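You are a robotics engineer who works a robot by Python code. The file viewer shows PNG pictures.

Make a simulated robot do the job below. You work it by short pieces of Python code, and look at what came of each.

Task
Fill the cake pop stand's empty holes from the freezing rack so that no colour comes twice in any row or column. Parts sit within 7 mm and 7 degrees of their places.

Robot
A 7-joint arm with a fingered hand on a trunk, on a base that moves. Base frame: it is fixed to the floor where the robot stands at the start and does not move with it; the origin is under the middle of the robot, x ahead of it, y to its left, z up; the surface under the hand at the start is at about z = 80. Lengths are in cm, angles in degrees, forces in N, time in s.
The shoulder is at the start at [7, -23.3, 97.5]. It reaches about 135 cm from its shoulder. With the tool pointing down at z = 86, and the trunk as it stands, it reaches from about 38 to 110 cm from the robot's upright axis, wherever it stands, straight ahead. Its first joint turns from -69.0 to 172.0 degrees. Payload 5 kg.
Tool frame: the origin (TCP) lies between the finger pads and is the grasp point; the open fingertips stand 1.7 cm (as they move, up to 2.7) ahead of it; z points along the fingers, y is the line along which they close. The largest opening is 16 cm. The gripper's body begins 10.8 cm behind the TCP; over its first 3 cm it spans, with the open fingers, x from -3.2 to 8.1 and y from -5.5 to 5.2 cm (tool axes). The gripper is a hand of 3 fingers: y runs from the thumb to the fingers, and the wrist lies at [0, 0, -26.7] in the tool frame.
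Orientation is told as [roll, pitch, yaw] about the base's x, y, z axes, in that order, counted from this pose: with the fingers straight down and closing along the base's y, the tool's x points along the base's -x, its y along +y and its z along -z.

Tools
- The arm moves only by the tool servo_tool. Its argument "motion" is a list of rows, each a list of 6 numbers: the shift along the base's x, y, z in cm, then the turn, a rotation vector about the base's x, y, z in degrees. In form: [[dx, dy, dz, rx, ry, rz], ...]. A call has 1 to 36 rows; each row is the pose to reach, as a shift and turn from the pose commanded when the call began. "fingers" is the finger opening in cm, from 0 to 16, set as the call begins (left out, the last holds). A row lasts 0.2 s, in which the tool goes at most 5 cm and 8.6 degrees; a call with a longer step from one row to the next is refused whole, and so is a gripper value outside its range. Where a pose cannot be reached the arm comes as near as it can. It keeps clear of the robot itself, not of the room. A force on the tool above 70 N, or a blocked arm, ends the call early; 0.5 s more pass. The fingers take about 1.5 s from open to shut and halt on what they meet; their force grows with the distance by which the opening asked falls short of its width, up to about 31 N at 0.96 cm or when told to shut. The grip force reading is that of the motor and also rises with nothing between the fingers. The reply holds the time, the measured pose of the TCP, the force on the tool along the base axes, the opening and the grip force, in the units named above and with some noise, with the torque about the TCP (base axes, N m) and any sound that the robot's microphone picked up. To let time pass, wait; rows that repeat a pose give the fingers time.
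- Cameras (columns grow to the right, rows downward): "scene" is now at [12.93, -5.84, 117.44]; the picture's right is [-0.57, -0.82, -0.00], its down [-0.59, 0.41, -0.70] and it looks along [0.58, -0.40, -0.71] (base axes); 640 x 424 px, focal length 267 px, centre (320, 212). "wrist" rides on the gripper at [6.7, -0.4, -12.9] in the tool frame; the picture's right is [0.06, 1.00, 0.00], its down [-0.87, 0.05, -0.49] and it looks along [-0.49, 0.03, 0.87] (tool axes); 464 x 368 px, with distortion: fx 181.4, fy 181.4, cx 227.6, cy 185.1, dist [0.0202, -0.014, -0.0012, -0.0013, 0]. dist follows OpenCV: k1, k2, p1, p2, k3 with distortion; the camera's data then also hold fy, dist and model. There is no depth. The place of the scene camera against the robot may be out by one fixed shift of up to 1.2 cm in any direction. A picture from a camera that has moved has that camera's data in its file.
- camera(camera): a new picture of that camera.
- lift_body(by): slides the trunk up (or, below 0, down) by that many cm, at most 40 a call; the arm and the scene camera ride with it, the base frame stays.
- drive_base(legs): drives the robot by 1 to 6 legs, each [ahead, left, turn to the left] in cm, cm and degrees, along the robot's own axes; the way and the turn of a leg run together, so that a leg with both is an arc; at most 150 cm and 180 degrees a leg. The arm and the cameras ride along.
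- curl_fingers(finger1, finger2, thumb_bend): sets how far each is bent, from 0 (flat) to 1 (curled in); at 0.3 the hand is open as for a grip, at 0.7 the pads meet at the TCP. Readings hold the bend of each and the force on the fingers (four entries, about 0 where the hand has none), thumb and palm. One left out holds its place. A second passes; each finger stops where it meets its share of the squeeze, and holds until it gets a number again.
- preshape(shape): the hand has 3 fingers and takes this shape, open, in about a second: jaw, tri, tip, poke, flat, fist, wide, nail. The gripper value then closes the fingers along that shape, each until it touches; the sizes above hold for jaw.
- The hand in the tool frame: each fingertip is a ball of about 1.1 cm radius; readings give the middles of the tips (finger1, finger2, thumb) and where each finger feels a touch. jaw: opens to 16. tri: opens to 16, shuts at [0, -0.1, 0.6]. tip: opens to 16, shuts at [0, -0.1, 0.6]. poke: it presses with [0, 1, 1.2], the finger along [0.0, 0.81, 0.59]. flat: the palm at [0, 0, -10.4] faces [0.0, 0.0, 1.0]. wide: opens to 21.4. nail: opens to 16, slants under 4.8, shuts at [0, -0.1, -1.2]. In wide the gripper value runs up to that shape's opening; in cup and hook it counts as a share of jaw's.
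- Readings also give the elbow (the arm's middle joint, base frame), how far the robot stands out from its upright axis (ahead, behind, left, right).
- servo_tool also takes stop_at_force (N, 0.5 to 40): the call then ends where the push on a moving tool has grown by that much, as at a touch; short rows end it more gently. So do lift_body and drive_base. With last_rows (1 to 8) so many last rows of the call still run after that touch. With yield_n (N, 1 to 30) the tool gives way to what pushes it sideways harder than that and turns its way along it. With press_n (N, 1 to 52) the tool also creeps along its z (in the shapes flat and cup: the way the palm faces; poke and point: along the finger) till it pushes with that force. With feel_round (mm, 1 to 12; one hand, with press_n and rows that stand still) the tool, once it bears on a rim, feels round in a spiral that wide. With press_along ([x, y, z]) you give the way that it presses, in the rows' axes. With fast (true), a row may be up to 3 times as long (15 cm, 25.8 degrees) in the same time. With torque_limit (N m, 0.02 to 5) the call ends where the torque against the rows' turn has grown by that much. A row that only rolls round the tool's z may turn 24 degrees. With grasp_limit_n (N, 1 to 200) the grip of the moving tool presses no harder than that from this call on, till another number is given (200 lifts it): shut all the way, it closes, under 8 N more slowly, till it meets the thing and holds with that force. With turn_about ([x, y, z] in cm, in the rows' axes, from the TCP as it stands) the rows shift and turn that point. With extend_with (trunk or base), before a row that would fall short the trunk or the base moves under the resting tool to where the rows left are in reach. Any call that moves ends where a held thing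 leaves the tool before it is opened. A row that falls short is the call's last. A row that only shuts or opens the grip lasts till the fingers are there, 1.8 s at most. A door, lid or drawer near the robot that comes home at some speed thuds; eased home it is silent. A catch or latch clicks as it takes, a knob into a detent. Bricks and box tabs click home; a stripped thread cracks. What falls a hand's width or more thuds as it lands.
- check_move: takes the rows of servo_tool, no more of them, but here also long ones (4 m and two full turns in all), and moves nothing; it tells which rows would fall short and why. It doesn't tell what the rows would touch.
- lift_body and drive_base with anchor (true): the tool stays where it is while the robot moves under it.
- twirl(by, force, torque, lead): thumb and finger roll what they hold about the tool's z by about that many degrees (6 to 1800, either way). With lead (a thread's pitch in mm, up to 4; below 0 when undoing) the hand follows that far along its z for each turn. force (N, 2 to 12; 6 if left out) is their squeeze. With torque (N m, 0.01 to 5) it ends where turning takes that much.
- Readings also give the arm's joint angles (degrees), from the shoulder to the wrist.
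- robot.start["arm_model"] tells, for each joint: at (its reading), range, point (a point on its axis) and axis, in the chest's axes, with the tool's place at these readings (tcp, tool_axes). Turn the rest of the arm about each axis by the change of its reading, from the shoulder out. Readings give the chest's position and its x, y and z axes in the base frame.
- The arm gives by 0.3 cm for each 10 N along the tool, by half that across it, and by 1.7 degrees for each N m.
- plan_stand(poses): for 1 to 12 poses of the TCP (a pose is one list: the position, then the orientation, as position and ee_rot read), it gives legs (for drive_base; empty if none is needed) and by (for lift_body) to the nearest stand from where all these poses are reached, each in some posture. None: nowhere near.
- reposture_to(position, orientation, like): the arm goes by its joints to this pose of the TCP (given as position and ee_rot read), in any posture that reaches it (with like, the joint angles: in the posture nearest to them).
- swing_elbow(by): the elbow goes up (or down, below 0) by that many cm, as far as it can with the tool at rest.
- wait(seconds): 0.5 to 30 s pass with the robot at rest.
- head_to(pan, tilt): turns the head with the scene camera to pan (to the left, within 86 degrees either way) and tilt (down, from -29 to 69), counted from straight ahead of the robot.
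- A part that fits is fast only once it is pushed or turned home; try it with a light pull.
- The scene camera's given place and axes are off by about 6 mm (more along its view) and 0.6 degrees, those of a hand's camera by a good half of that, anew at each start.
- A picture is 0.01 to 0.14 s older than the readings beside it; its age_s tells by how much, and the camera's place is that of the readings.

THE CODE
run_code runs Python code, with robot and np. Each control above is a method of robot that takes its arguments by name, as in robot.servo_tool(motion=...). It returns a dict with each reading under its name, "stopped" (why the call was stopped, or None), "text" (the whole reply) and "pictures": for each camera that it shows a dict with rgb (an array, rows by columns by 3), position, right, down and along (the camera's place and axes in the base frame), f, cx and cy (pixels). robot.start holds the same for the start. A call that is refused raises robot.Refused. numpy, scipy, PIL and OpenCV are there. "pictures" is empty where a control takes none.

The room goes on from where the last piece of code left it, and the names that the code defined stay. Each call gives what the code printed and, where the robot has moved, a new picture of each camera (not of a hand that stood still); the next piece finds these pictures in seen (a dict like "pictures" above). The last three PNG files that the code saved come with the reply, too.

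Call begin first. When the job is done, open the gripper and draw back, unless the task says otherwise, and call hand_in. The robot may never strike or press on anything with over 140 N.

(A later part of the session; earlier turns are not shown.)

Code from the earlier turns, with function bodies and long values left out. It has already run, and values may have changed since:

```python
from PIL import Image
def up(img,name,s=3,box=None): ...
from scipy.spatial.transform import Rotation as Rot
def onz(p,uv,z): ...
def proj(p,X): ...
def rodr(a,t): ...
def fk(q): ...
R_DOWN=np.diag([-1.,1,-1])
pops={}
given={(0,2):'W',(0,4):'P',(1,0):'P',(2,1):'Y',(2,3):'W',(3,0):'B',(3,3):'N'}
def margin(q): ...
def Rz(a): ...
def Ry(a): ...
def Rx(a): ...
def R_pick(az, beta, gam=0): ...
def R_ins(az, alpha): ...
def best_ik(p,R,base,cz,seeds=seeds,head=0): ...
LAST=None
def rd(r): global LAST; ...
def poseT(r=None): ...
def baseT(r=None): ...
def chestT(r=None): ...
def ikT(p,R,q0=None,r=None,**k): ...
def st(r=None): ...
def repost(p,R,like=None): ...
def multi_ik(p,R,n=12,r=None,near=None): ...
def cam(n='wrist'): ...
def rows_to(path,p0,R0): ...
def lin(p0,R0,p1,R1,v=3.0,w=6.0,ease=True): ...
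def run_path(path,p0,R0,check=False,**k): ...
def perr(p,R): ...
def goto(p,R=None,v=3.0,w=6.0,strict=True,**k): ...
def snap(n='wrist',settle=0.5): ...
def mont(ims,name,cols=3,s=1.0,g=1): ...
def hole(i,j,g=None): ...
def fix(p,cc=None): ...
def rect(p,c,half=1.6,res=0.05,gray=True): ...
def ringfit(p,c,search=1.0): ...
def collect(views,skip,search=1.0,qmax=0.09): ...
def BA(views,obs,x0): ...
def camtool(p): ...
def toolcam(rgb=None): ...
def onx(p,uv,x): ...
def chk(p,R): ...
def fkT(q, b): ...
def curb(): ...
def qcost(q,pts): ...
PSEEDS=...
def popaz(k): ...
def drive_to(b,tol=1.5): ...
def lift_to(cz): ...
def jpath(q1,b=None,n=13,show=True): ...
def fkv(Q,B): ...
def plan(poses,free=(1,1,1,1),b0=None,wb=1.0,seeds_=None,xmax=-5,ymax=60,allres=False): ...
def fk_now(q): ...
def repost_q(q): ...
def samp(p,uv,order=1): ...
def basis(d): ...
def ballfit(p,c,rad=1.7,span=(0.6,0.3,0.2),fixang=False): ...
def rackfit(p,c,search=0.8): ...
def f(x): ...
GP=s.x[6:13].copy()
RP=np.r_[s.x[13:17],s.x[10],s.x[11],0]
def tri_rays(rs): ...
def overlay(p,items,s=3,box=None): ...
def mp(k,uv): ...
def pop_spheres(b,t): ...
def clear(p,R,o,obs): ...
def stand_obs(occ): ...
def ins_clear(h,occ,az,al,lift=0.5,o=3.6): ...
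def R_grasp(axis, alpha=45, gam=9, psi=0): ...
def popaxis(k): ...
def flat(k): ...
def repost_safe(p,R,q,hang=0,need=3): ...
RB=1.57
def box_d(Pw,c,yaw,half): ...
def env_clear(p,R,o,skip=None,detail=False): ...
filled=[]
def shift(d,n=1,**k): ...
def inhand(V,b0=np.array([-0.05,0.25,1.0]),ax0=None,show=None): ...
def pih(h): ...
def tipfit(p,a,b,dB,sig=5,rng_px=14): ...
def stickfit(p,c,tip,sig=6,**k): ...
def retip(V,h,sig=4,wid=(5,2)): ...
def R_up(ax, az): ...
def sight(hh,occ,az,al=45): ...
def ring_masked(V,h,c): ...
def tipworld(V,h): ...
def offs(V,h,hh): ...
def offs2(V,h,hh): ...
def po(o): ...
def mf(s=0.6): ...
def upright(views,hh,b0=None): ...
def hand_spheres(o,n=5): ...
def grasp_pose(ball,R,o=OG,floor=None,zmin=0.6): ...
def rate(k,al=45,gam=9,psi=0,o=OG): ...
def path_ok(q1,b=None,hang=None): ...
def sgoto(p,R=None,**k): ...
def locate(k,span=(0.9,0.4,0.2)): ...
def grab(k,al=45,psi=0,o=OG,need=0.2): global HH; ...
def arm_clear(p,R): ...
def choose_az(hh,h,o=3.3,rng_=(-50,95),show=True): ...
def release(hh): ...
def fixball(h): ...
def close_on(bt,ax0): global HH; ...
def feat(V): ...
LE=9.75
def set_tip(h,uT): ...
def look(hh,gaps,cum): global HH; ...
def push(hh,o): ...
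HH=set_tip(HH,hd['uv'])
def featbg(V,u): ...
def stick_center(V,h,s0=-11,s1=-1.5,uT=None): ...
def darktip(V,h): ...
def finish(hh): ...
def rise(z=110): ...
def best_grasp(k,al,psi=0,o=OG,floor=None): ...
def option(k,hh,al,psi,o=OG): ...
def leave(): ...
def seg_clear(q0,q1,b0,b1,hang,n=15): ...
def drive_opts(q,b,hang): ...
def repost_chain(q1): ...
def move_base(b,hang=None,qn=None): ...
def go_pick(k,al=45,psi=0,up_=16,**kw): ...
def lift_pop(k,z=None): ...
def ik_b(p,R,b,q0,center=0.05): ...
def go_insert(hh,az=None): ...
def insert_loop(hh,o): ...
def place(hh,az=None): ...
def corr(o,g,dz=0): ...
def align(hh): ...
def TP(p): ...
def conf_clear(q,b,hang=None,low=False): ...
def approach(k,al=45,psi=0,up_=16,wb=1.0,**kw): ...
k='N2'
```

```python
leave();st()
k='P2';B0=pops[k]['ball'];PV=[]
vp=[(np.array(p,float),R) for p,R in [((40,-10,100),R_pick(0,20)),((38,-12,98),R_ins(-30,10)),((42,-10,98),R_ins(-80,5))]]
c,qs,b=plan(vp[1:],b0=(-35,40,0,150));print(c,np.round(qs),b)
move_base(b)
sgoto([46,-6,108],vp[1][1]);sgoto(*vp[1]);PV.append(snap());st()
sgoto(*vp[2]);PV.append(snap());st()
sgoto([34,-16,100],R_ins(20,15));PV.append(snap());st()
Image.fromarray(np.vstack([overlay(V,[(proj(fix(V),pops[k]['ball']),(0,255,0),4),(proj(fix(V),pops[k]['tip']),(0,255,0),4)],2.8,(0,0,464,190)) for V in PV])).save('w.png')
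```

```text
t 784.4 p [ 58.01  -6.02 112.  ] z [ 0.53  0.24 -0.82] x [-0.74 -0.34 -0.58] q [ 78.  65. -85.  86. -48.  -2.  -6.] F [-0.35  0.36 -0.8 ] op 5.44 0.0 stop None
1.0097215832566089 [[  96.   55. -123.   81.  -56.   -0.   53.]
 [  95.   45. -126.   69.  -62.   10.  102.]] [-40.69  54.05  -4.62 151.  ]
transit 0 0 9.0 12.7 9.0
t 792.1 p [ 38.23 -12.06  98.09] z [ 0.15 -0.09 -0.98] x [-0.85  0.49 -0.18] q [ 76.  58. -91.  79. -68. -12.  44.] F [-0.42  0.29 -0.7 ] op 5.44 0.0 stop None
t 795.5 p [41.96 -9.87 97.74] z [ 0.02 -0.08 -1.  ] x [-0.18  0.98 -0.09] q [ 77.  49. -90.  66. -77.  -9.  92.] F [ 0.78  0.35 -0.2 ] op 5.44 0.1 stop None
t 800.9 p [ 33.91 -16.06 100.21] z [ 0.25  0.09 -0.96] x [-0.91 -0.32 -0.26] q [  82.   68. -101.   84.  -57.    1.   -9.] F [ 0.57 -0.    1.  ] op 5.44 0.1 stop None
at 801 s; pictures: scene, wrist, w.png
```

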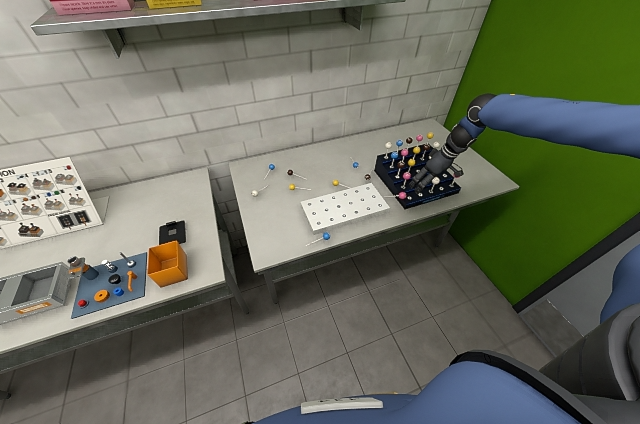

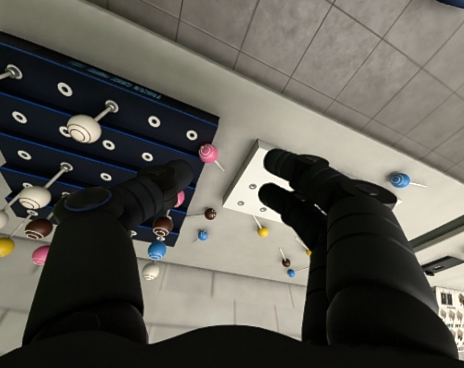

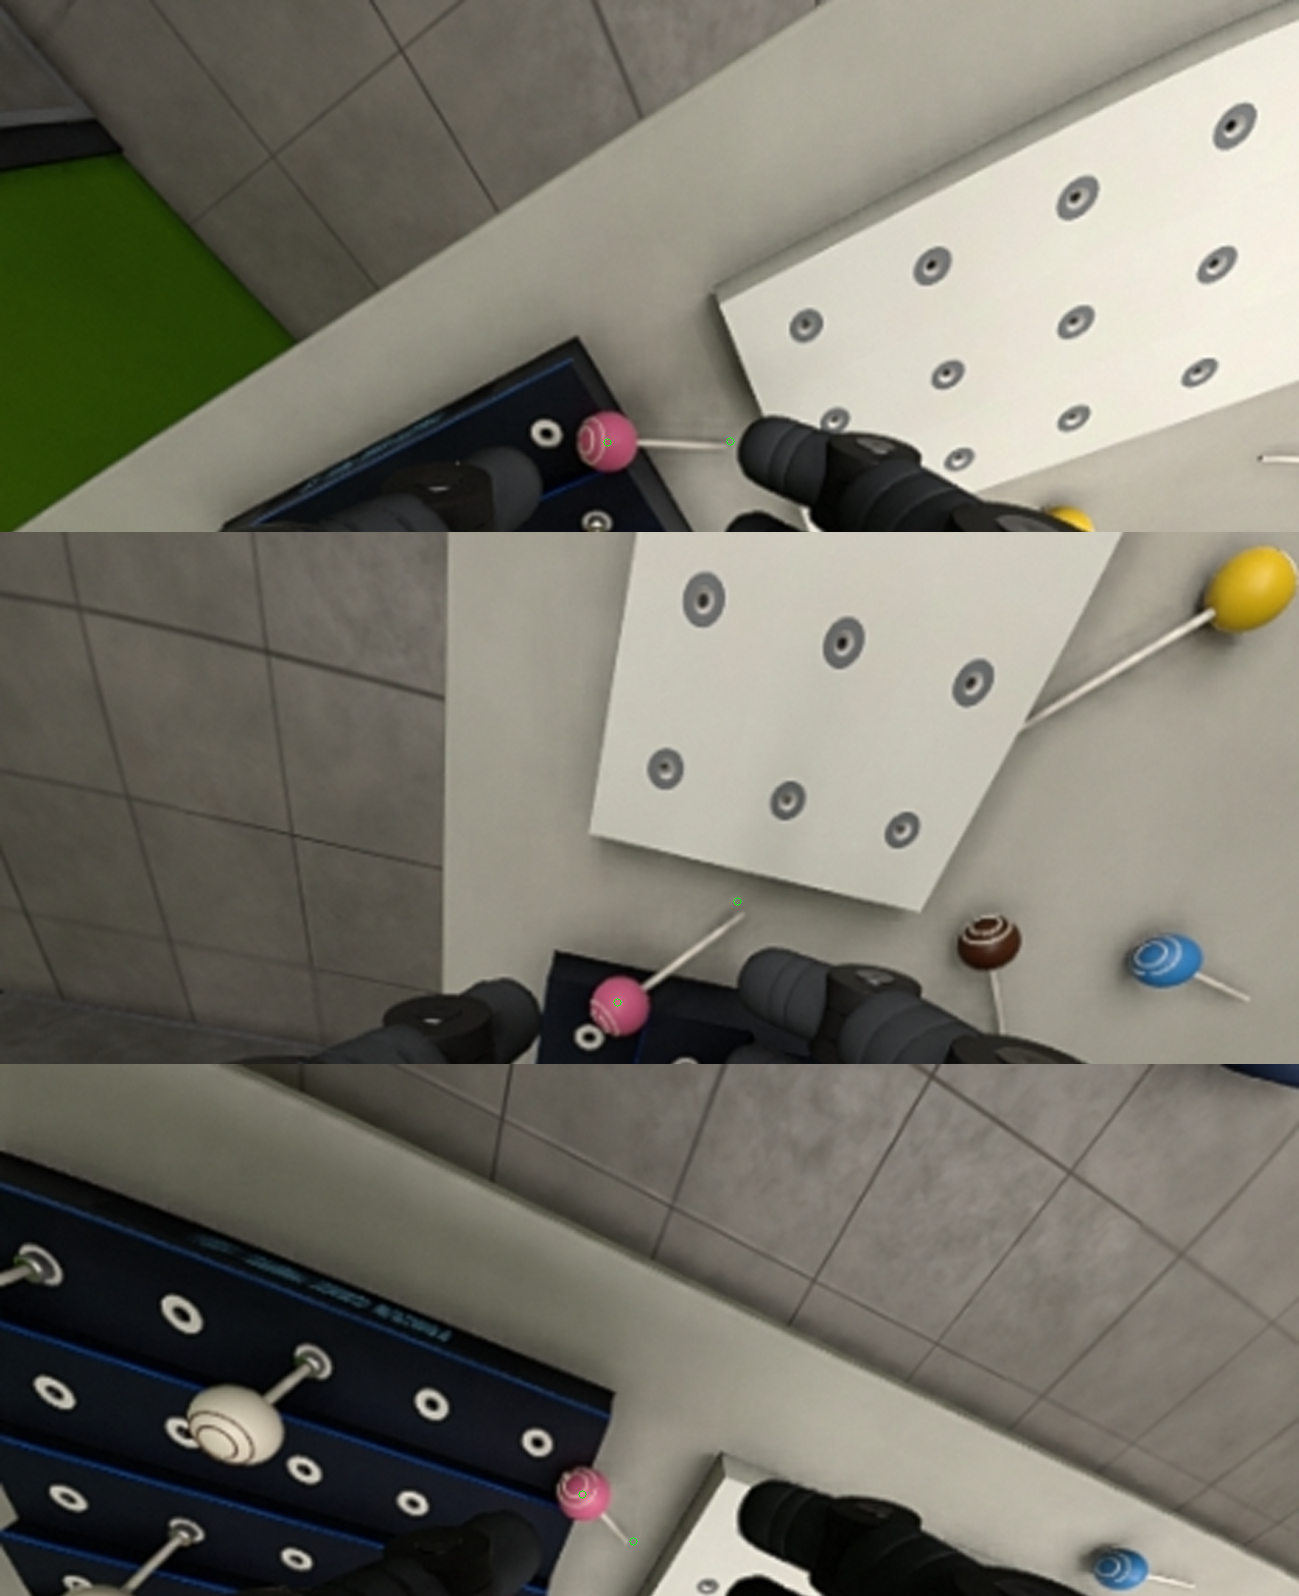

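```python
rs=[];rt=[]
for V in PV:
    pf=fix(V);bf=ballfit(pf,B0,RB);rs.append((pf['position'],bf['d']));print(onz(pf,bf['uv'],85.3),bf['n'])
B,e=tri_rays(rs);print(B,e)
T=onz(fix(PV[1]),np.array((744,913-532))/2.8-0.3,80.2);T2=onz(fix(PV[2]),np.array((630,1544-1064))/2.8-0.3,80.2);print(T,T2,np.linalg.norm(T-B))
pf=fix(PV[2])
print('tier0 FL',onz(pf,np.array((611,1417-1064))/2.8,83.75),'foot',onz(pf,np.array((614,1392-1064))/2.8,80),'tier1 edge',onz(pf,np.array([(556,1503-1064),(250,1417-1064)])/2.8,85.34))
print('tier0 FL',onz(fix(PV[0]),np.array((573,358))/2.8,83.75),'rack',onz(fix(PV[1]),np.array([(590,833-532),(920,911-532)])/2.8,83.3),hole(0,0),hole(1,0))
up(PV[2]['rgb'],'w.png',12,(170,105,250,185))
```

```text
[ 42.43 -15.88  85.3 ] 60
[ 42.77 -16.03  85.3 ] 57
[ 42.43 -16.01  85.3 ] 65
[ 42.68 -16.04  85.01] [np.float64(0.10308532038625154), np.float64(0.17331910485598448), np.float64(0.07881587749410099)]
[ 49.06 -10.9   80.2 ] [ 48.85 -10.35  80.2 ] 9.502995693962845
tier0 FL [ 37.97 -15.9   83.75] foot [ 38.18 -15.83  80.  ] tier1 edge [[ 43.72 -17.16  85.34]
 [ 45.08 -33.73  85.34]]
tier0 FL [ 38.11 -15.63  83.75] rack [[39.41 -8.11 83.3 ]
 [57.36 -7.7  83.3 ]] [ 41.35 -19.42  83.75] [ 47.33 -19.3   85.34]
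at 801 s; pictures: w.png
```

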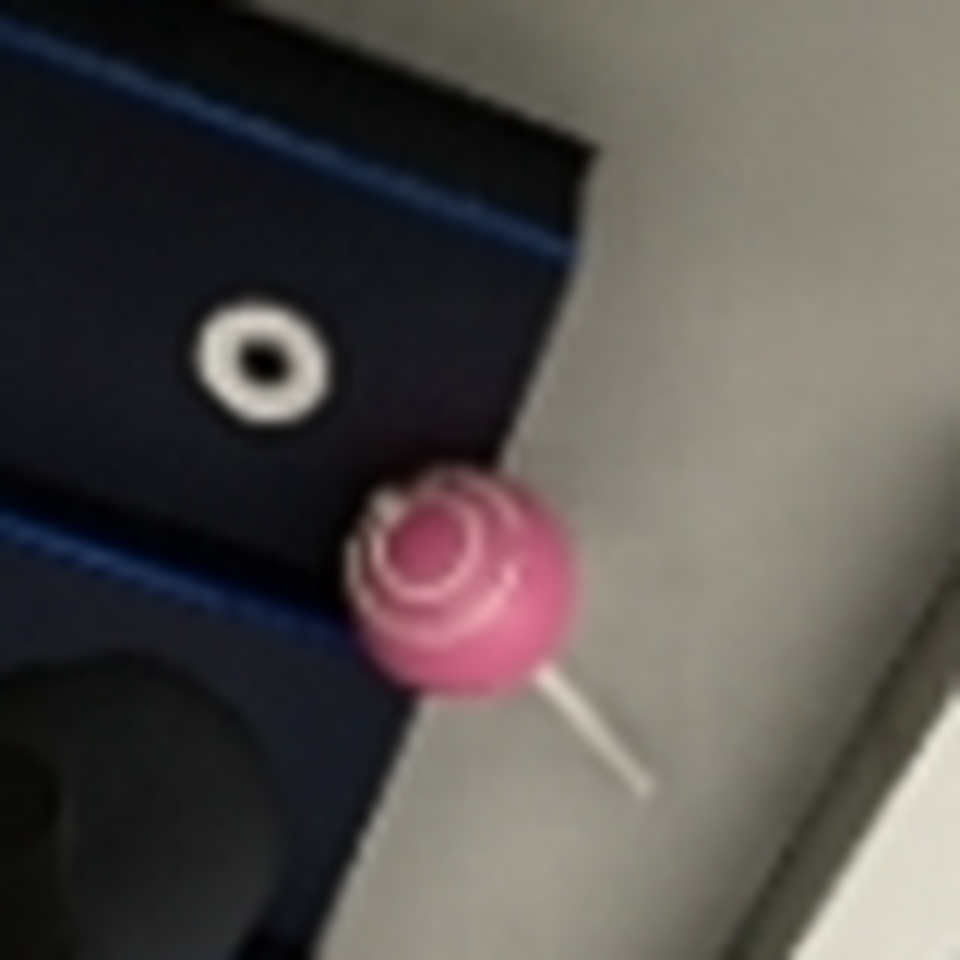

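```python
pops['P2']=dict(ball=np.array([42.55,-15.97,85.25]),tip=np.array([48.95,-10.75,80.2]))
def env_clear(p,R,o,skip=None,detail=False):
    H=hand_spheres(o);Pw=p+H[:,:3]@R.T;r_=H[:,3];out={}
    out['rack']=(box_d(Pw,hole(1,2.5,RP)*[1,1,0]+[0.4,0,80],RP[3],np.array([9.6,18.5,3.45]))-r_).min()
    out['stand']=min((box_d(Pw,hole((i+4)/2,2)*[1,1,0]+[0,0,80],GP[3],np.array([(4-i)*2.99+3.25,15.6,hole(i,0)[2]-80]))-r_).min() for i in range(5))
    out['upr']=clear(p,R,o,stand_obs(list(given)+filled))
    for n,v in pops.items():
        if n!=skip: out[n]=clear(p,R,o,pop_spheres(v['ball'],v['tip']))
    if detail: return out
    kk=min(out,key=out.get);return (out[kk],kk)
ax=popaxis('P2');own=pop_spheres(pops['P2']['ball'],pops['P2']['tip'])[2:];res=[]
for al in (40,45,50,55,60):
  for gam in range(-40,41,10):
    for psi in range(-60,61,10):
        az=np.degrees(np.arctan2(ax[1],ax[0]));el=np.degrees(np.arcsin(-ax[2]))
        R=rodr(ax,np.radians(gam))@R_pick(az,90-el-al)@Rz(psi);p=pops['P2']['ball']-R@np.array([-0.1,0.3,0.9])
        if R[2,2]>-0.6: continue
        c=min(env_clear(p-R[:,2]*d,R,3.5,'P2') for d in (0,2));c2=env_clear(p,R,2.2,'P2');cs=clear(p,R,2.2,own)
        res.append((min(c[0],c2[0],cs),al,gam,psi,c[1],c2[0],cs))
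for al in (40,45,50,55,60):
    for r_ in sorted([x for x in res if x[1]==al],reverse=True)[:4]: print(np.round(r_[0],2),r_[1:5],np.round(r_[5:],2))
```

```text
0.14 (40, -40, 40, 'stand') [0.14 1.65]
0.04 (40, -40, 30, 'stand') [0.25 1.84]
0.0 (40, -40, 20, 'stand') [0.01 1.92]
-0.01 (40, -40, 50, 'stand') [-0.01  1.48]
0.18 (45, -40, 40, 'stand') [0.18 1.54]
0.17 (45, -40, 30, 'stand') [0.26 1.75]
0.12 (45, -40, 20, 'stand') [0.12 1.87]
0.06 (45, -40, 50, 'stand') [0.06 1.34]
0.27 (50, -40, 30, 'stand') [0.27 1.67]
0.23 (50, -40, 20, 'stand') [0.23 1.81]
0.22 (50, -40, 40, 'stand') [0.22 1.43]
0.13 (50, -40, 50, 'stand') [0.13 1.21]
0.29 (55, -40, 30, 'stand') [0.29 1.58]
0.27 (55, -40, 40, 'stand') [0.27 1.32]
0.25 (55, -40, 20, 'stand') [0.25 1.76]
0.24 (55, -40, 60, 'stand') [0.24 0.85]
0.38 (60, -40, 60, 'stand') [0.38 0.7 ]
0.32 (60, -40, 40, 'stand') [0.32 1.22]
0.3 (60, -40, 30, 'stand') [0.3  1.51]
0.29 (60, -40, 50, 'stand') [0.29 0.94]
at 801 s; pictures: none, as the robot has not moved
```

```python
def p2score(x,o=3.4,full=False):
    R=Rot.from_rotvec(np.radians([x[0],x[1],0])).as_matrix()@Rz(x[2])@R_DOWN;p=pops['P2']['ball']-R@np.array([-0.1,0.3,0.95])
    c=min(env_clear(p-R[:,2]*d,R,o,'P2') for d in (0,2));c2=env_clear(p,R,2.2,'P2');cs=clear(p,R,2.2,own)
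    s=min(c[0],c2[0],cs+0.2)
    if not full: return s
    a=R.T@ax;return s,R,p,a,c,cs
res=[]
for tx in range(-50,51,12):
  for ty in range(-50,51,12):
    if np.hypot(tx,ty)>58: continue
    for yw in range(0,360,15): res.append((p2score((tx,ty,yw)),(tx,ty,yw)))
res.sort(reverse=True)
for s,x in res[:22]:
    s,R,p,a,c,cs=p2score(x,full=True);print('%.2f'%s,x,'z',R[:,2],'y',R[:,1],'stick in tool',a,'al %d psi %d'%(np.degrees(np.arccos(a[2])),np.degrees(np.arctan2(a[1],a[0]))),c[1],'%.1f'%cs)
```

```text
0.80 (-26, -38, 195) z [ 0.59 -0.41 -0.69] y [ 0.07 -0.83  0.55] stick in tool [ 0.49 -0.69  0.54] al 57 psi -54 stand 0.9
0.77 (-26, -50, 195) z [ 0.74 -0.38 -0.55] y [-0.01 -0.83  0.56] stick in tool [ 0.35 -0.74  0.57] al 55 psi -65 rack 0.8
0.74 (-26, -38, 210) z [ 0.59 -0.41 -0.69] y [ 0.27 -0.71  0.65] stick in tool [ 0.65 -0.54  0.54] al 57 psi -39 stand 1.3
0.72 (-26, -50, 210) z [ 0.74 -0.38 -0.55] y [ 0.17 -0.69  0.7 ] stick in tool [ 0.53 -0.63  0.57] al 55 psi -50 rack 1.1
0.65 (-14, -50, 210) z [ 0.76 -0.21 -0.62] y [ 0.24 -0.79  0.56] stick in tool [ 0.42 -0.56  0.71] al 44 psi -53 stand 1.3
0.64 (-14, -26, 0) z [ 0.43 -0.23 -0.87] y [ 0.05  0.97 -0.23] stick in tool [-0.4   0.68  0.61] al 52 psi 120 stand 0.5
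0.62 (-26, -50, 345) z [ 0.74 -0.38 -0.55] y [ 0.34  0.92 -0.18] stick in tool [0.07 0.82 0.57] al 55 psi 84 stand 0.6
0.61 (-38, -26, 195) z [ 0.41 -0.59 -0.69] y [ 0.1  -0.73  0.68] stick in tool [ 0.66 -0.68  0.31] al 71 psi -45 rack 0.8
0.55 (-38, -14, 180) z [ 0.22 -0.61 -0.76] y [-0.08 -0.79  0.61] stick in tool [ 0.57 -0.79  0.22] al 77 psi -54 stand 0.4
0.55 (-38, -26, 180) z [ 0.41 -0.59 -0.69] y [-0.14 -0.79  0.59] stick in tool [ 0.46 -0.83  0.31] al 71 psi -60 rack 0.4
0.54 (-26, -26, 180) z [ 0.42 -0.42 -0.8 ] y [-0.1  -0.9   0.42] stick in tool [ 0.43 -0.77  0.47] al 61 psi -60 stand 0.7
0.54 (-2, -2, 0) z [ 0.03 -0.03 -1.  ] y [ 0.    1.   -0.03] stick in tool [-0.64  0.56  0.53] al 58 psi 139 stand 0.4
0.54 (-14, -38, 210) z [ 0.61 -0.22 -0.76] y [ 0.33 -0.8   0.5 ] stick in tool [ 0.56 -0.48  0.68] al 47 psi -40 stand 1.5
0.52 (-14, -14, 0) z [ 0.24 -0.24 -0.94] y [ 0.03  0.97 -0.24] stick in tool [-0.53  0.67  0.52] al 58 psi 128 stand 0.3
0.50 (-14, -38, 0) z [ 0.61 -0.22 -0.76] y [ 0.08  0.97 -0.22] stick in tool [-0.25  0.69  0.68] al 47 psi 109 stand 0.6
0.49 (-2, -14, 0) z [ 0.24 -0.03 -0.97] y [ 0.    1.   -0.03] stick in tool [-0.52  0.56  0.65] al 49 psi 132 stand 0.7
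0.48 (-26, -38, 345) z [ 0.59 -0.41 -0.69] y [ 0.34  0.91 -0.24] stick in tool [-0.08  0.84  0.54] al 57 psi 95 stand 0.4
0.48 (-14, -50, 225) z [ 0.76 -0.21 -0.62] y [ 0.39 -0.62  0.69] stick in tool [ 0.56 -0.44  0.71] al 44 psi -38 stand 1.6
0.47 (-26, -26, 195) z [ 0.42 -0.42 -0.8 ] y [ 0.14 -0.84  0.52] stick in tool [ 0.61 -0.64  0.47] al 61 psi -45 stand 1.0
0.46 (-14, -38, 345) z [ 0.61 -0.22 -0.76] y [ 0.28  0.96 -0.06] stick in tool [-0.06  0.73  0.68] al 47 psi 94 stand 0.7
0.46 (-38, -26, 210) z [ 0.41 -0.59 -0.69] y [ 0.33 -0.61  0.72] stick in tool [ 0.82 -0.49  0.31] al 71 psi -30 rack 1.3
0.45 (-38, -38, 180) z [ 0.57 -0.57 -0.59] y [-0.2  -0.8   0.57] stick in tool [ 0.34 -0.86  0.38] al 67 psi -68 rack 0.2
at 801 s; pictures: none, as the robot has not moved
```

```python
for x in [(-14,-38,210),(-20,-40,210),(-26,-38,210),(-20,-40,220),(-14,-45,215),(-26,-44,222),(-8,-40,215),(-32,-40,225)]:
    s,R,p,a,c,cs=p2score(x,full=True);B=np.array([-0.1,0.4,1.0]);print('%.2f'%s,x,a,c[1],{kk:round(v,1) for kk,v in env_clear(p,R,3.4,'P2',True).items() if v<5},end=' ')
    choose_az((2,2),dict(B=B,ax=a,T=B+a*LE),rng_=(-70,110))
```

```text
0.54 (-14, -38, 210) [ 0.56 -0.48  0.68] stand {'rack': np.float64(2.7), 'stand': np.float64(0.5), 'upr': np.float64(2.4)} az -45 clear 0.81 sight 1.31
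0.75 (-20, -40, 210) [ 0.58 -0.53  0.62] stand {'rack': np.float64(2.0), 'stand': np.float64(0.8), 'upr': np.float64(2.5)} az 15 clear 0.71 sight 4.05
0.74 (-26, -38, 210) [ 0.65 -0.54  0.54] stand {'rack': np.float64(1.5), 'stand': np.float64(1.0), 'upr': np.float64(2.5)} az 10 clear 0.67 sight 3.35
0.58 (-20, -40, 220) [ 0.67 -0.42  0.62] stand {'rack': np.float64(2.5), 'stand': np.float64(0.8), 'upr': np.float64(2.7)} az 10 clear 0.56 sight 3.83
0.53 (-14, -45, 215) [ 0.52 -0.48  0.7 ] stand {'rack': np.float64(2.6), 'stand': np.float64(0.6), 'upr': np.float64(2.7)} az -45 clear 1.01 sight 1.23
0.41 (-26, -44, 222) [ 0.7  -0.45  0.56] stand {'rack': np.float64(1.9), 'stand': np.float64(0.7), 'upr': np.float64(2.9)} az 10 clear 0.55 sight 3.30
0.23 (-8, -40, 215) [ 0.52 -0.4   0.75] stand {'rack': np.float64(3.3), 'stand': np.float64(0.2), 'upr': np.float64(2.4)} az -45 clear 1.00 sight 1.37
0.22 (-32, -40, 225) [ 0.8  -0.38  0.47] stand {'rack': np.float64(1.8), 'stand': np.float64(0.5), 'upr': np.float64(3.0)} az 5 clear 0.50 sight 2.39
at 801 s; pictures: none, as the robot has not moved
```

```python
s,R,pg,a,c,cs=p2score((-17,-43,212),full=True);print(s,a,c);B=np.array([-0.1,0.4,1.0]);choose_az((2,2),dict(B=B,ax=a,T=B+a*LE),rng_=(-70,110))
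pre=pg-R[:,2]*6;top=pre+[-2,2,14]
for p_ in [pg-R[:,2]*d for d in (0,1,3,6)]+[pre+[0,0,5],top]: print(env_clear(p_,R,4.6 if np.linalg.norm(p_-pg)>2 else 3.5,'P2'))
c,qs,b=plan([(pg,R),(top,R)],wb=0.6,seeds_=PSEEDS+[np.array((90,20,-120,90,-30,-50,-120.))]);print(c,np.round(qs),b,[margin(q) for q in qs],conf_clear(qs[1],b))
sgoto([40,0,112],poseT()[1])
move_base(b,None,qs[1]);repost_safe(top,R,qs[1],need=2)
sgoto(pre,R,fingers=4.6);V1=snap();sgoto(pg-R[:,2]*3,R,v=1.5);V2=snap();st()
for V in (V1,V2):
    pf=fix(V);bf=ballfit(pf,pops['P2']['ball'],RB);X=onz(pf,bf['uv'],85.25);print(X,bf['n'],np.sin(bf['ang'])*np.linalg.norm(X-pf['position']),V['tcp'][1].T@(X-V['tcp'][0]))
Image.fromarray(overlay(V2,[(bf['E'],(255,0,0),1)],4,(90,40,370,260))).save('w.png')
```

```text
0.6616973752727254 [ 0.55 -0.51  0.66] (np.float64(0.6763012352490256), 'stand')
az -45 clear 0.87 sight 1.22
(np.float64(0.6859912448390255), 'stand')
(np.float64(1.6463032108819058), 'stand')
(np.float64(2.960028012202461), 'stand')
(np.float64(4.343437261190564), 'rack')
(np.float64(6.210876926695885), 'upr')
(np.float64(14.173438638010627), 'upr')
0.34492239258962415 [[ 30.  55. -45.  73. -19. -30. 119.]
 [ 29.  68. -38.  97. -36. -39. 137.]] [-45.78  60.    -3.92 151.  ] [np.float64(52.82157250560441), np.float64(35.38159500054462)] 4.629878701507753
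transit 0 0 9.0 17.2 4.6
t 815.0 p [ 39.89 -14.53  87.99] z [ 0.67 -0.27 -0.69] x [0.68 0.6  0.43] q [ 27.  57. -40.  79. -22. -34. 119.] F [ 0.35 -0.21 -0.6 ] op 4.7 0.1 stop None
[ 42.62 -16.27  85.25] 60 1.7475616372026668 [-0.28  0.73  7.13]
[ 42.58 -16.25  85.25] 59 1.7447140322828523 [-0.38  0.51  4.15]
at 815 s; pictures: scene, wrist, w.png
```

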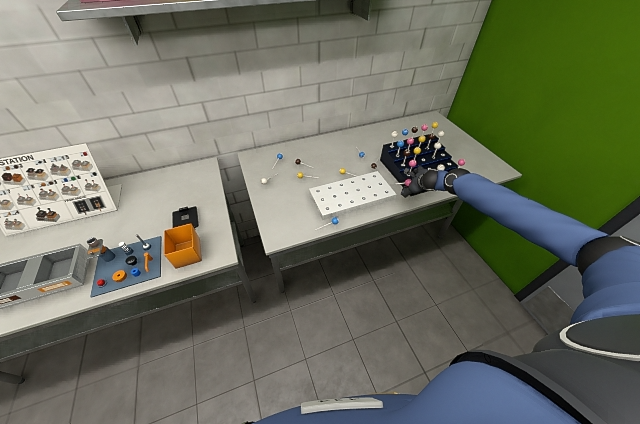

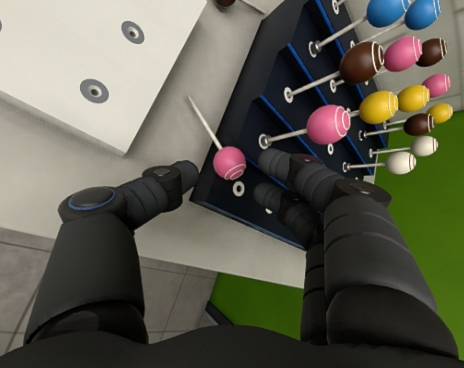

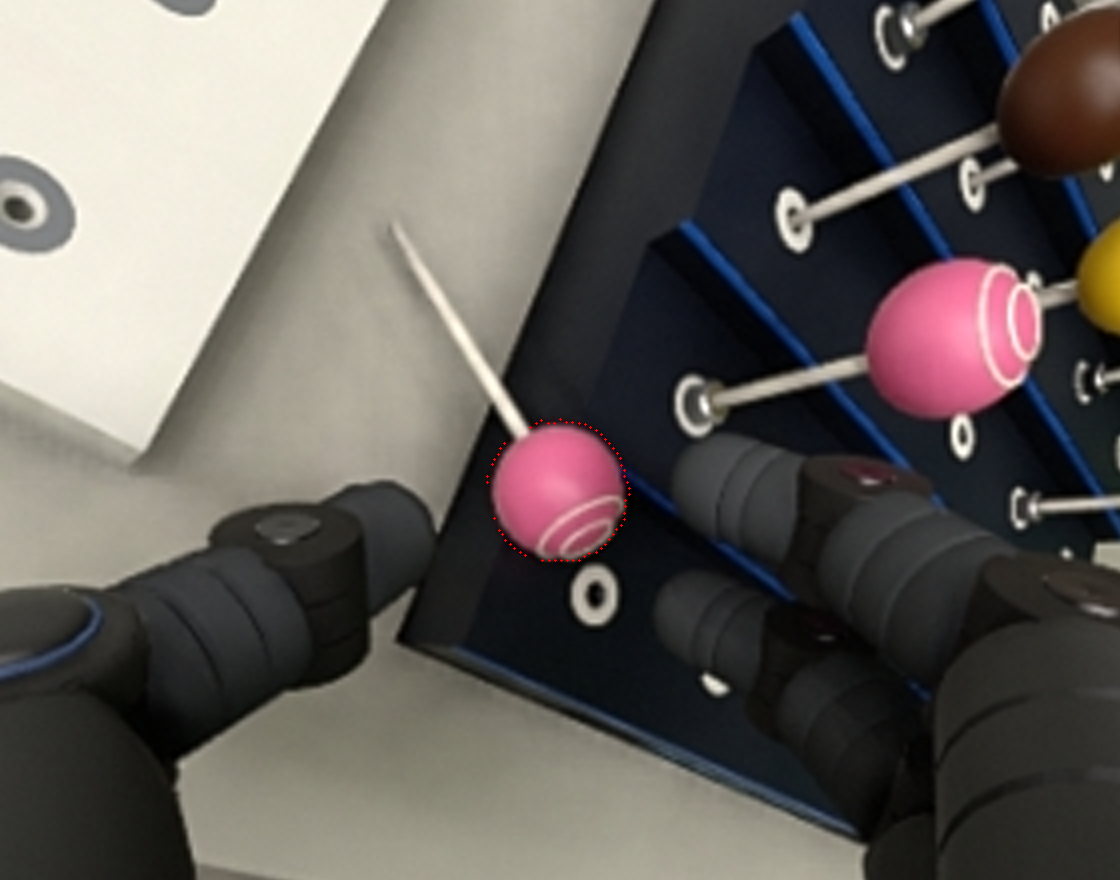

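```python
rs2=rs+[(pf['position'],bf['d'])];Bx,e=tri_rays(rs2);print(Bx,np.round(e,2))
X=onz(pf,bf['uv'],85.38);pops['P2']['ball']=X;bt=np.array([-0.1,0.25,0.9])
p0,R0=poseT();d=X-R0@bt-p0;print(X,d)
r=shift(d-R0[:,2]*1.2,4,fingers=3.75,stop_at_force=3);st()
V=snap();pf=fix(V);bf=ballfit(pf,X,RB,span=(0.4,0.2));X=onz(pf,bf['uv'],85.38);p0,R0=poseT();d=X-R0@bt-p0;print(X,R0.T@d,bf['n'],LAST['finger forces'])
assert np.hypot(*(R0.T@d)[:2])<0.4
r=shift(d,8,stop_at_force=2.5);st();print(r['finger forces'],r.get('touch'))
V=snap();pf=fix(V);bf=ballfit(pf,X,RB,span=(0.4,0.2));X=onz(pf,bf['uv'],85.38);p0,R0=poseT();print(X,R0.T@(X-p0),bf['n'])
Image.fromarray(overlay(V,[(bf['E'],(255,0,0),1),(proj(toolcam(),bt),(0,255,0),3)],5,(130,70,330,240))).save('w.png')
```

```text
[ 42.6  -16.06  85.19] [0.16 0.18 0.1  0.2 ]
[ 42.52 -16.17  85.38] [ 2.01 -1.15 -2.09]
t 816.3 p [ 41.09 -15.57  86.66] z [ 0.67 -0.27 -0.69] x [0.68 0.6  0.43] q [ 29.  56. -42.  76. -21. -32. 118.] F [-0.64 -0.21 -0.3 ] op 3.85 0.0 stop None
[ 42.52 -16.12  85.38] [ 0.14 -0.16  1.09] 60 [0.0, 0.0, 0.1, 0.1, 0.0, 0.0]
t 818.7 p [ 41.84 -15.5   85.95] z [ 0.67 -0.27 -0.69] x [0.68 0.6  0.43] q [ 30.  54. -42.  74. -20. -31. 117.] F [ 0.85  0.42 -0.2 ] op 3.89 0.2 stop None
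[0.0, 0.0, 0.1, 0.1, 0.1, 0.0] None
[ 42.44 -16.12  85.38] [-0.23  0.32  0.97] 61
at 819 s; pictures: scene, wrist, w.png
```

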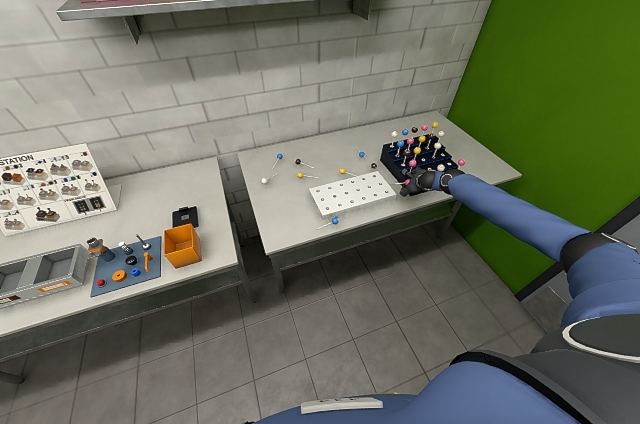

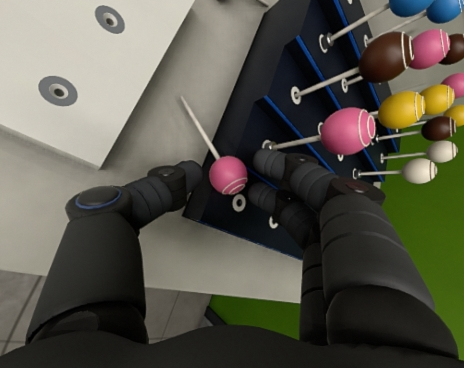

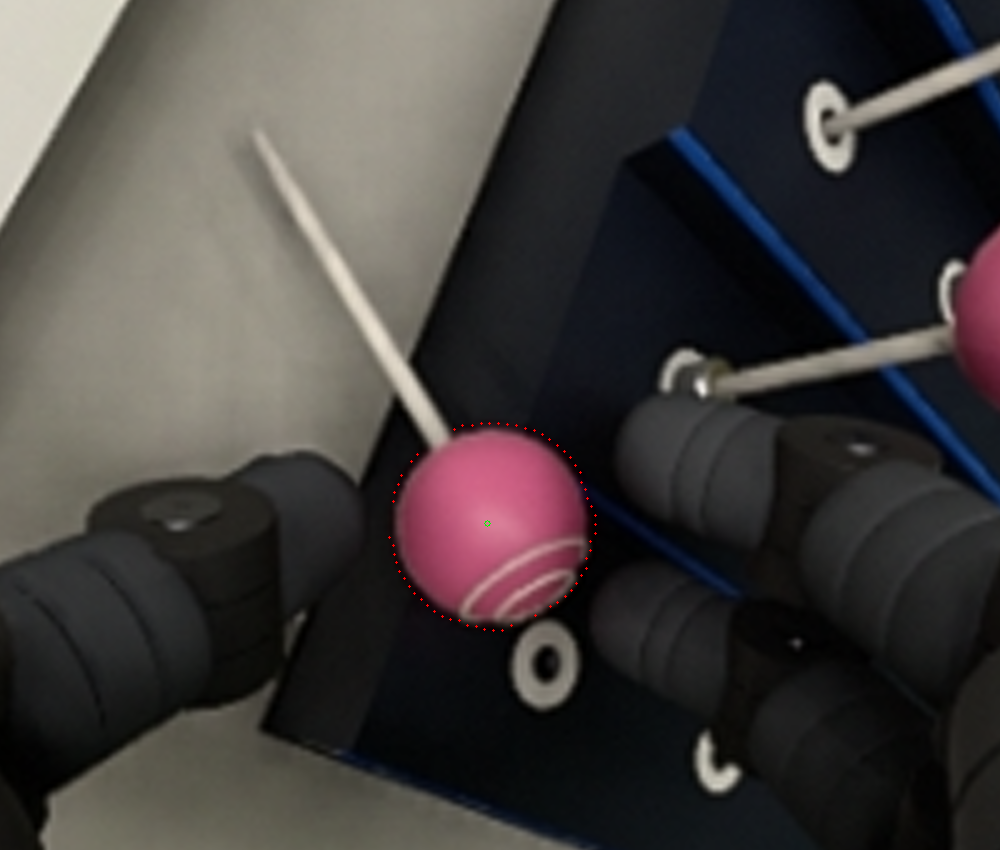

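```python
k='P2';close_on(bt,R0.T@popaxis('P2'))
shift([-0.3,0.2,1.5],4);print(LAST['finger forces'],LAST.get('touch'))
shift([-2,2,4],4);sgoto(poseT()[0]+[-1,5,10]);ff=LAST['finger forces'];print(ff,LAST.get('touch'));assert min(ff[0],ff[1],ff[4])>0.5
del pops[k]
V=snap();h=inhand(V,b0=np.array([-0.1,0.4,0.95]),ax0=HH['ax']);pih(h);Image.fromarray(h['im']).save('w.png')
```

```text
grip 2.14 [1.3, 2.0, 0.1, 0.1, 3.6, 0.1] [[0.88, 1.49, 0.82], [-1.01, 1.57, 0.76], [-0.15, -1.1, 0.79]]
B [-0.14  0.54  0.9 ] T [ 5.06 -4.73  6.93] uv [179.35  96.16] al 50.8 R 1.69 nb 46 inl 30 g 2.9
heights 80.57534359215953 85.57758181397308
B [-0.06  0.54  0.97] T [ 5.03 -4.82  7.32] uv [179.35  96.16] al 49.3 R 1.69 nb 46 inl 30 g 2.9
[1.3, 2.0, 0.0, 0.0, 3.3, 0.1] [[0.89, 1.52, 0.78], [-1.0, 1.66, 0.82], [-0.04, -1.14, 0.79]]
[1.3, 2.5, 0.0, 0.0, 3.4, 0.1] [[0.89, 1.44, 0.74], [-1.02, 1.6, 0.76], [-0.08, -1.19, 0.86]]
B [-0.14  0.54  0.92] T [ 5.4  -4.75  6.63] uv [178.22  92.32] al 53.3 R 1.68 nb 40 inl 29 g 7.9
at 826 s; pictures: scene, wrist, grip.png, w.png
```

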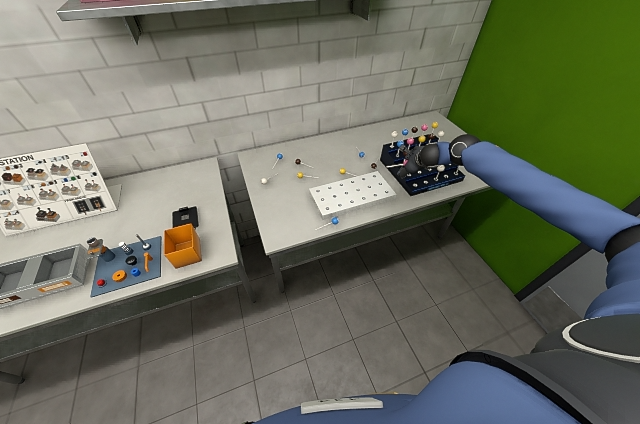

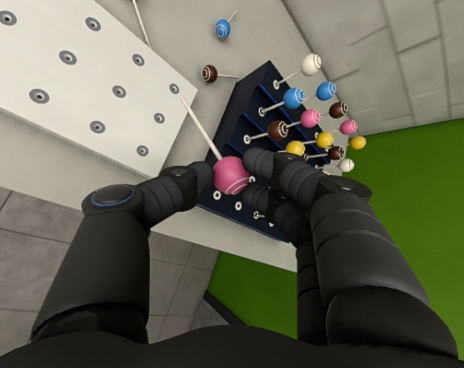

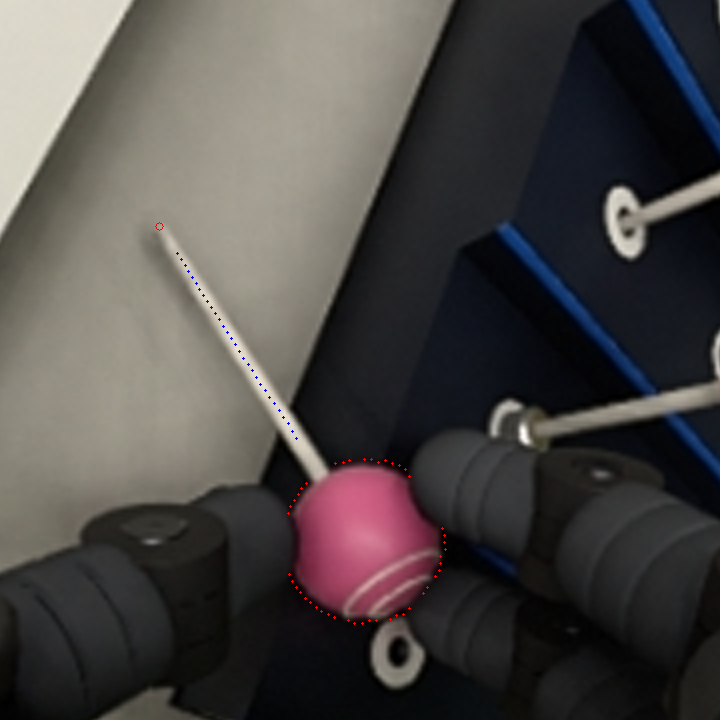

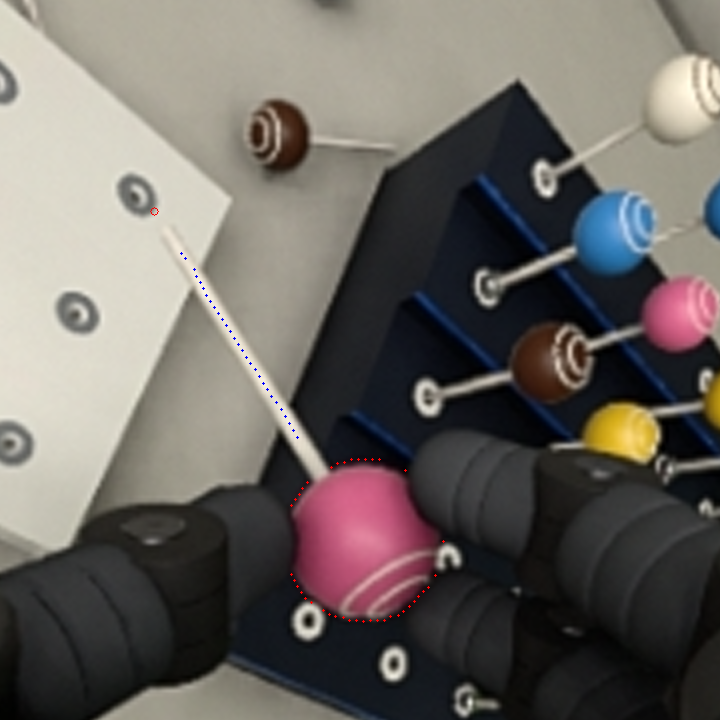

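```python
HH['B']=np.array([-0.12,0.52,0.94]);HH=set_tip(HH,np.array([181.0,96.2]));pih(HH)
az,c=choose_az((2,2),HH,rng_=(-70,110));assert c>0.55
sgoto([46,2,111]);place((2,2),az)
```

```text
B [-0.12  0.52  0.94] T [ 5.03 -4.67  7.38] uv [181.   96.2] al 48.6 R 1.69 nb 46 inl 30 g 2.9
az -45 clear 0.90 sight 1.17
plan 0.31 [ 26.  47. -23.  74. -18. -57.  36.] [-39.  48.  -1. 151.] margin 44
transit 0 0 9.0 11.7 13.3
 d [ 0.26 -0.29 -1.78] e 0.00 q 0.04 n 4 wd 4.4 jump [ 0.13 -0.04] ax [-0.  0.]
 d [ 0.06 -0.1  -1.66] e 0.01 q 0.04 n 4 wd 4.4 jump [ 0.04 -0.01] ax [-0.  0.]
 d [ 0.02  0.03 -1.57] e -0.03 q 0.04 n 4 wd 4.5 jump [-0.   -0.03] ax [-0.  0.]
 depth 0.91 [ 0.19  0.22 -0.19] False
 depth 2.82 [-0.09  0.13  1.41] True
stands (2, 2) (array([ 0.39, -0.49,  6.82]), array([0.08, 0.07, 0.11]))
at 860 s; pictures: scene, wrist, al.png, in.png, out.png
```

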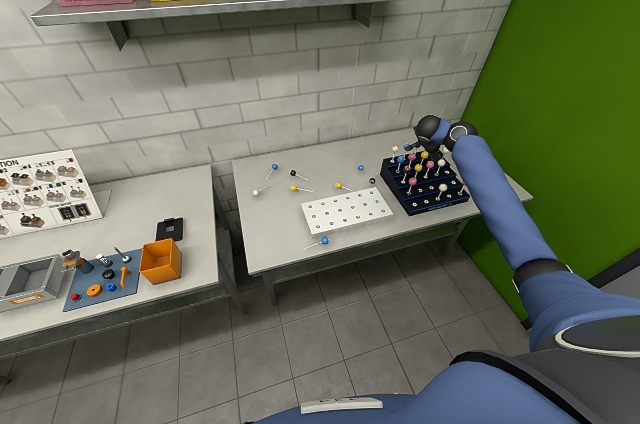

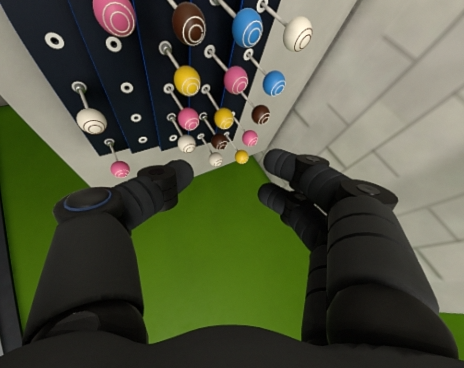

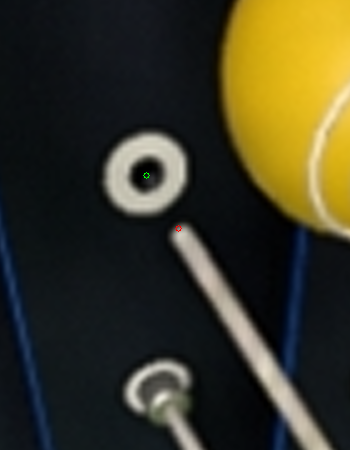

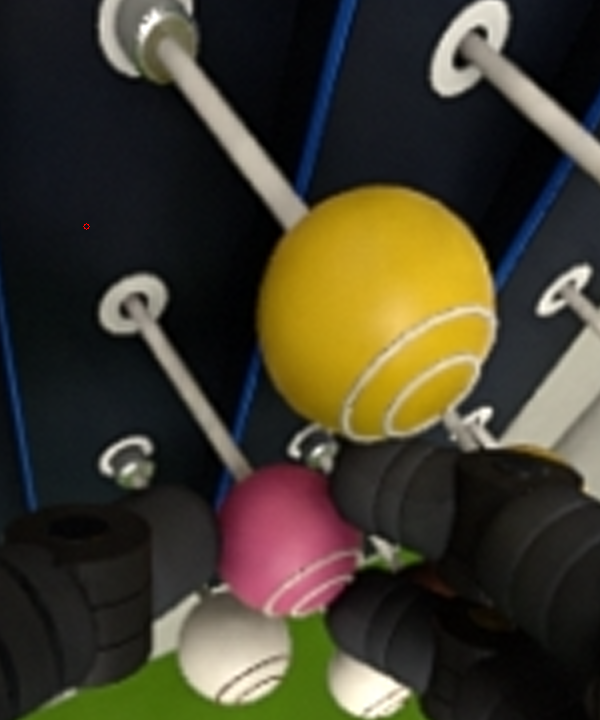

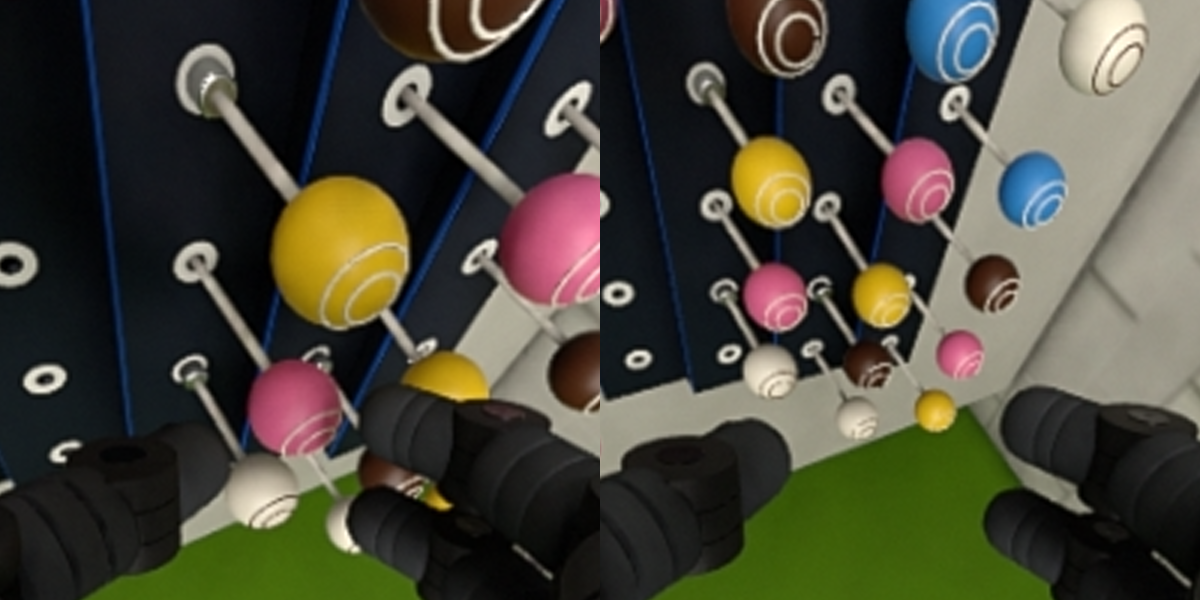

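```python
leave();k='B3'
for al in (46,52): option(k,(2,4),al,0)
go_pick(k,48,up_=24,wb=0.7);grab(k,48);lift_pop(k);sgoto(poseT()[0]+[0,2,8]);sgoto([66,8,112]);st()
```

```text
B3 (2, 4) 46 0 pick 2.65 stand bz 1.10 arm 11.5 az 50 clear 1.21 sight 5.78
B3 (2, 4) 52 0 pick 2.60 stand bz 1.00 arm 11.7 az 50 clear 1.36 sight 5.78
plan 0.38 [  85.   29. -122.   63.  -37.  -17. -142.] [-35.  30.  -0. 141.] margin 24 room 21.8 high 7.6 clear (np.float64(2.6600520028869377), 'stand') elbow [ 19.54 -23.06 149.05]
transit 1 0 13.3 8.9 7.6
locate B3 [74.1  -7.35 81.57] moved [ 0.24 -0.14  0.02] R 1.52 L 9.72 n 59 30
clear (np.float64(2.70087421232889), 'stand') bt [-0.1   0.3   1.06]
fine [-0.19  0.14 -0.78] 56
touch at 0.03 [None, None, [-0.74, -3.69, 1.78]] [0.1, 0.0, 0.0, 0.0, 0.9, 0.0]
grip 2.18 [1.5, 2.7, 0.0, 0.0, 4.3, 0.0] [[1.02, 1.53, 0.77], [-1.04, 1.56, 0.79], [-0.04, -1.32, 0.67]]
B [-0.07  0.47  1.04] T [7.07 0.52 7.39] uv [234.89  76.56] al 48.3 R 1.51 nb 44 inl 30 g 5.9
heights 80.47376442028087 81.70387599457564
B [-0.1   0.47  1.02] T [7.07 0.53 7.62] uv [234.89  76.56] al 47.4 R 1.51 nb 44 inl 30 g 5.9
t 896.2 p [ 65.98   7.93 112.08] z [ 0.55 -0.17 -0.82] x [0.83 0.01 0.55] q [ 106.   29. -112.   88.  -67.  -20. -120.] F [ 0.07 -0.07 -0.6 ] op 2.3 5.7 stop None
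at 896 s; pictures: scene, wrist, loc.png, grip.png
```

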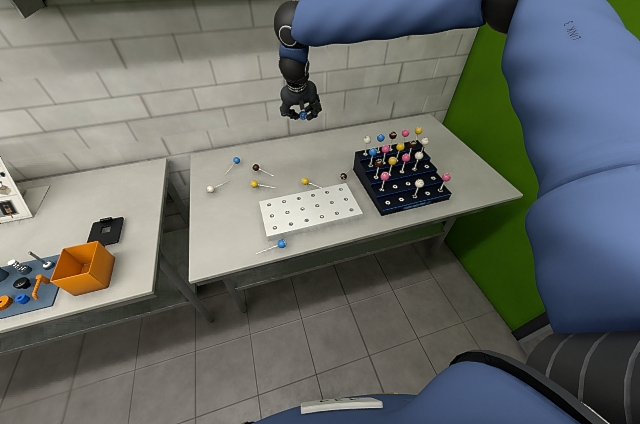

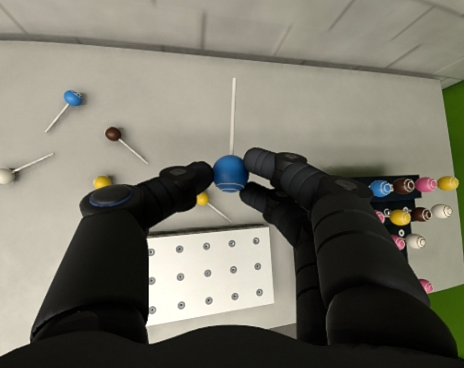

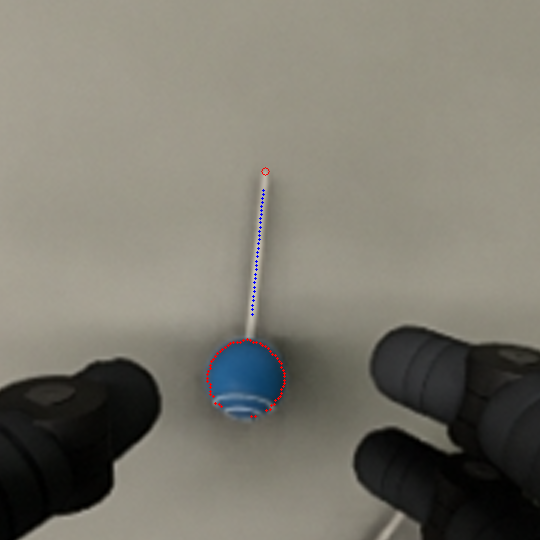

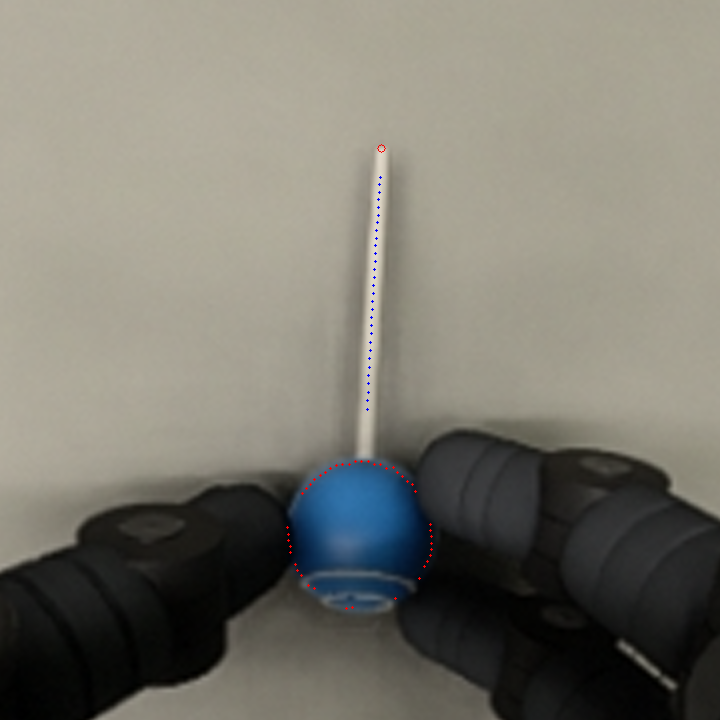

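```python
place((2,4))
```

```text
az 50 clear 1.29 sight 5.78
plan 0.16 [ 56.  62. -72.  60. -44.  33. -52.] [-32.  21.  -3. 151.] margin 29
transit 0 0 9.0 15.9 14.6
 d [-0.21  0.22 -1.81] e 0.00 q 0.05 n 1 wd 4.9 jump [ 0.19 -0.69] ax [-0. -0.]
 d [-0.02  0.1  -1.65] e -0.01 q 0.06 n 0 wd 5.0 jump [-0.5  -0.45] ax [-0.   -0.01]
 d [-0.    0.05 -1.52] e -0.07 q 0.06 n 0 wd 4.9 jump [-0.08 -0.03] ax [-0.   -0.01]
 depth 0.93 [-0.21 -0.08 -0.05] False
 depth 2.58 [-0.64 -0.25  1.19] True
stands (2, 4) (array([-0.02,  0.19,  6.95]), array([0.04, 0.06, 0.07]))
at 932 s; pictures: scene, wrist, al.png, in.png, out.png
```

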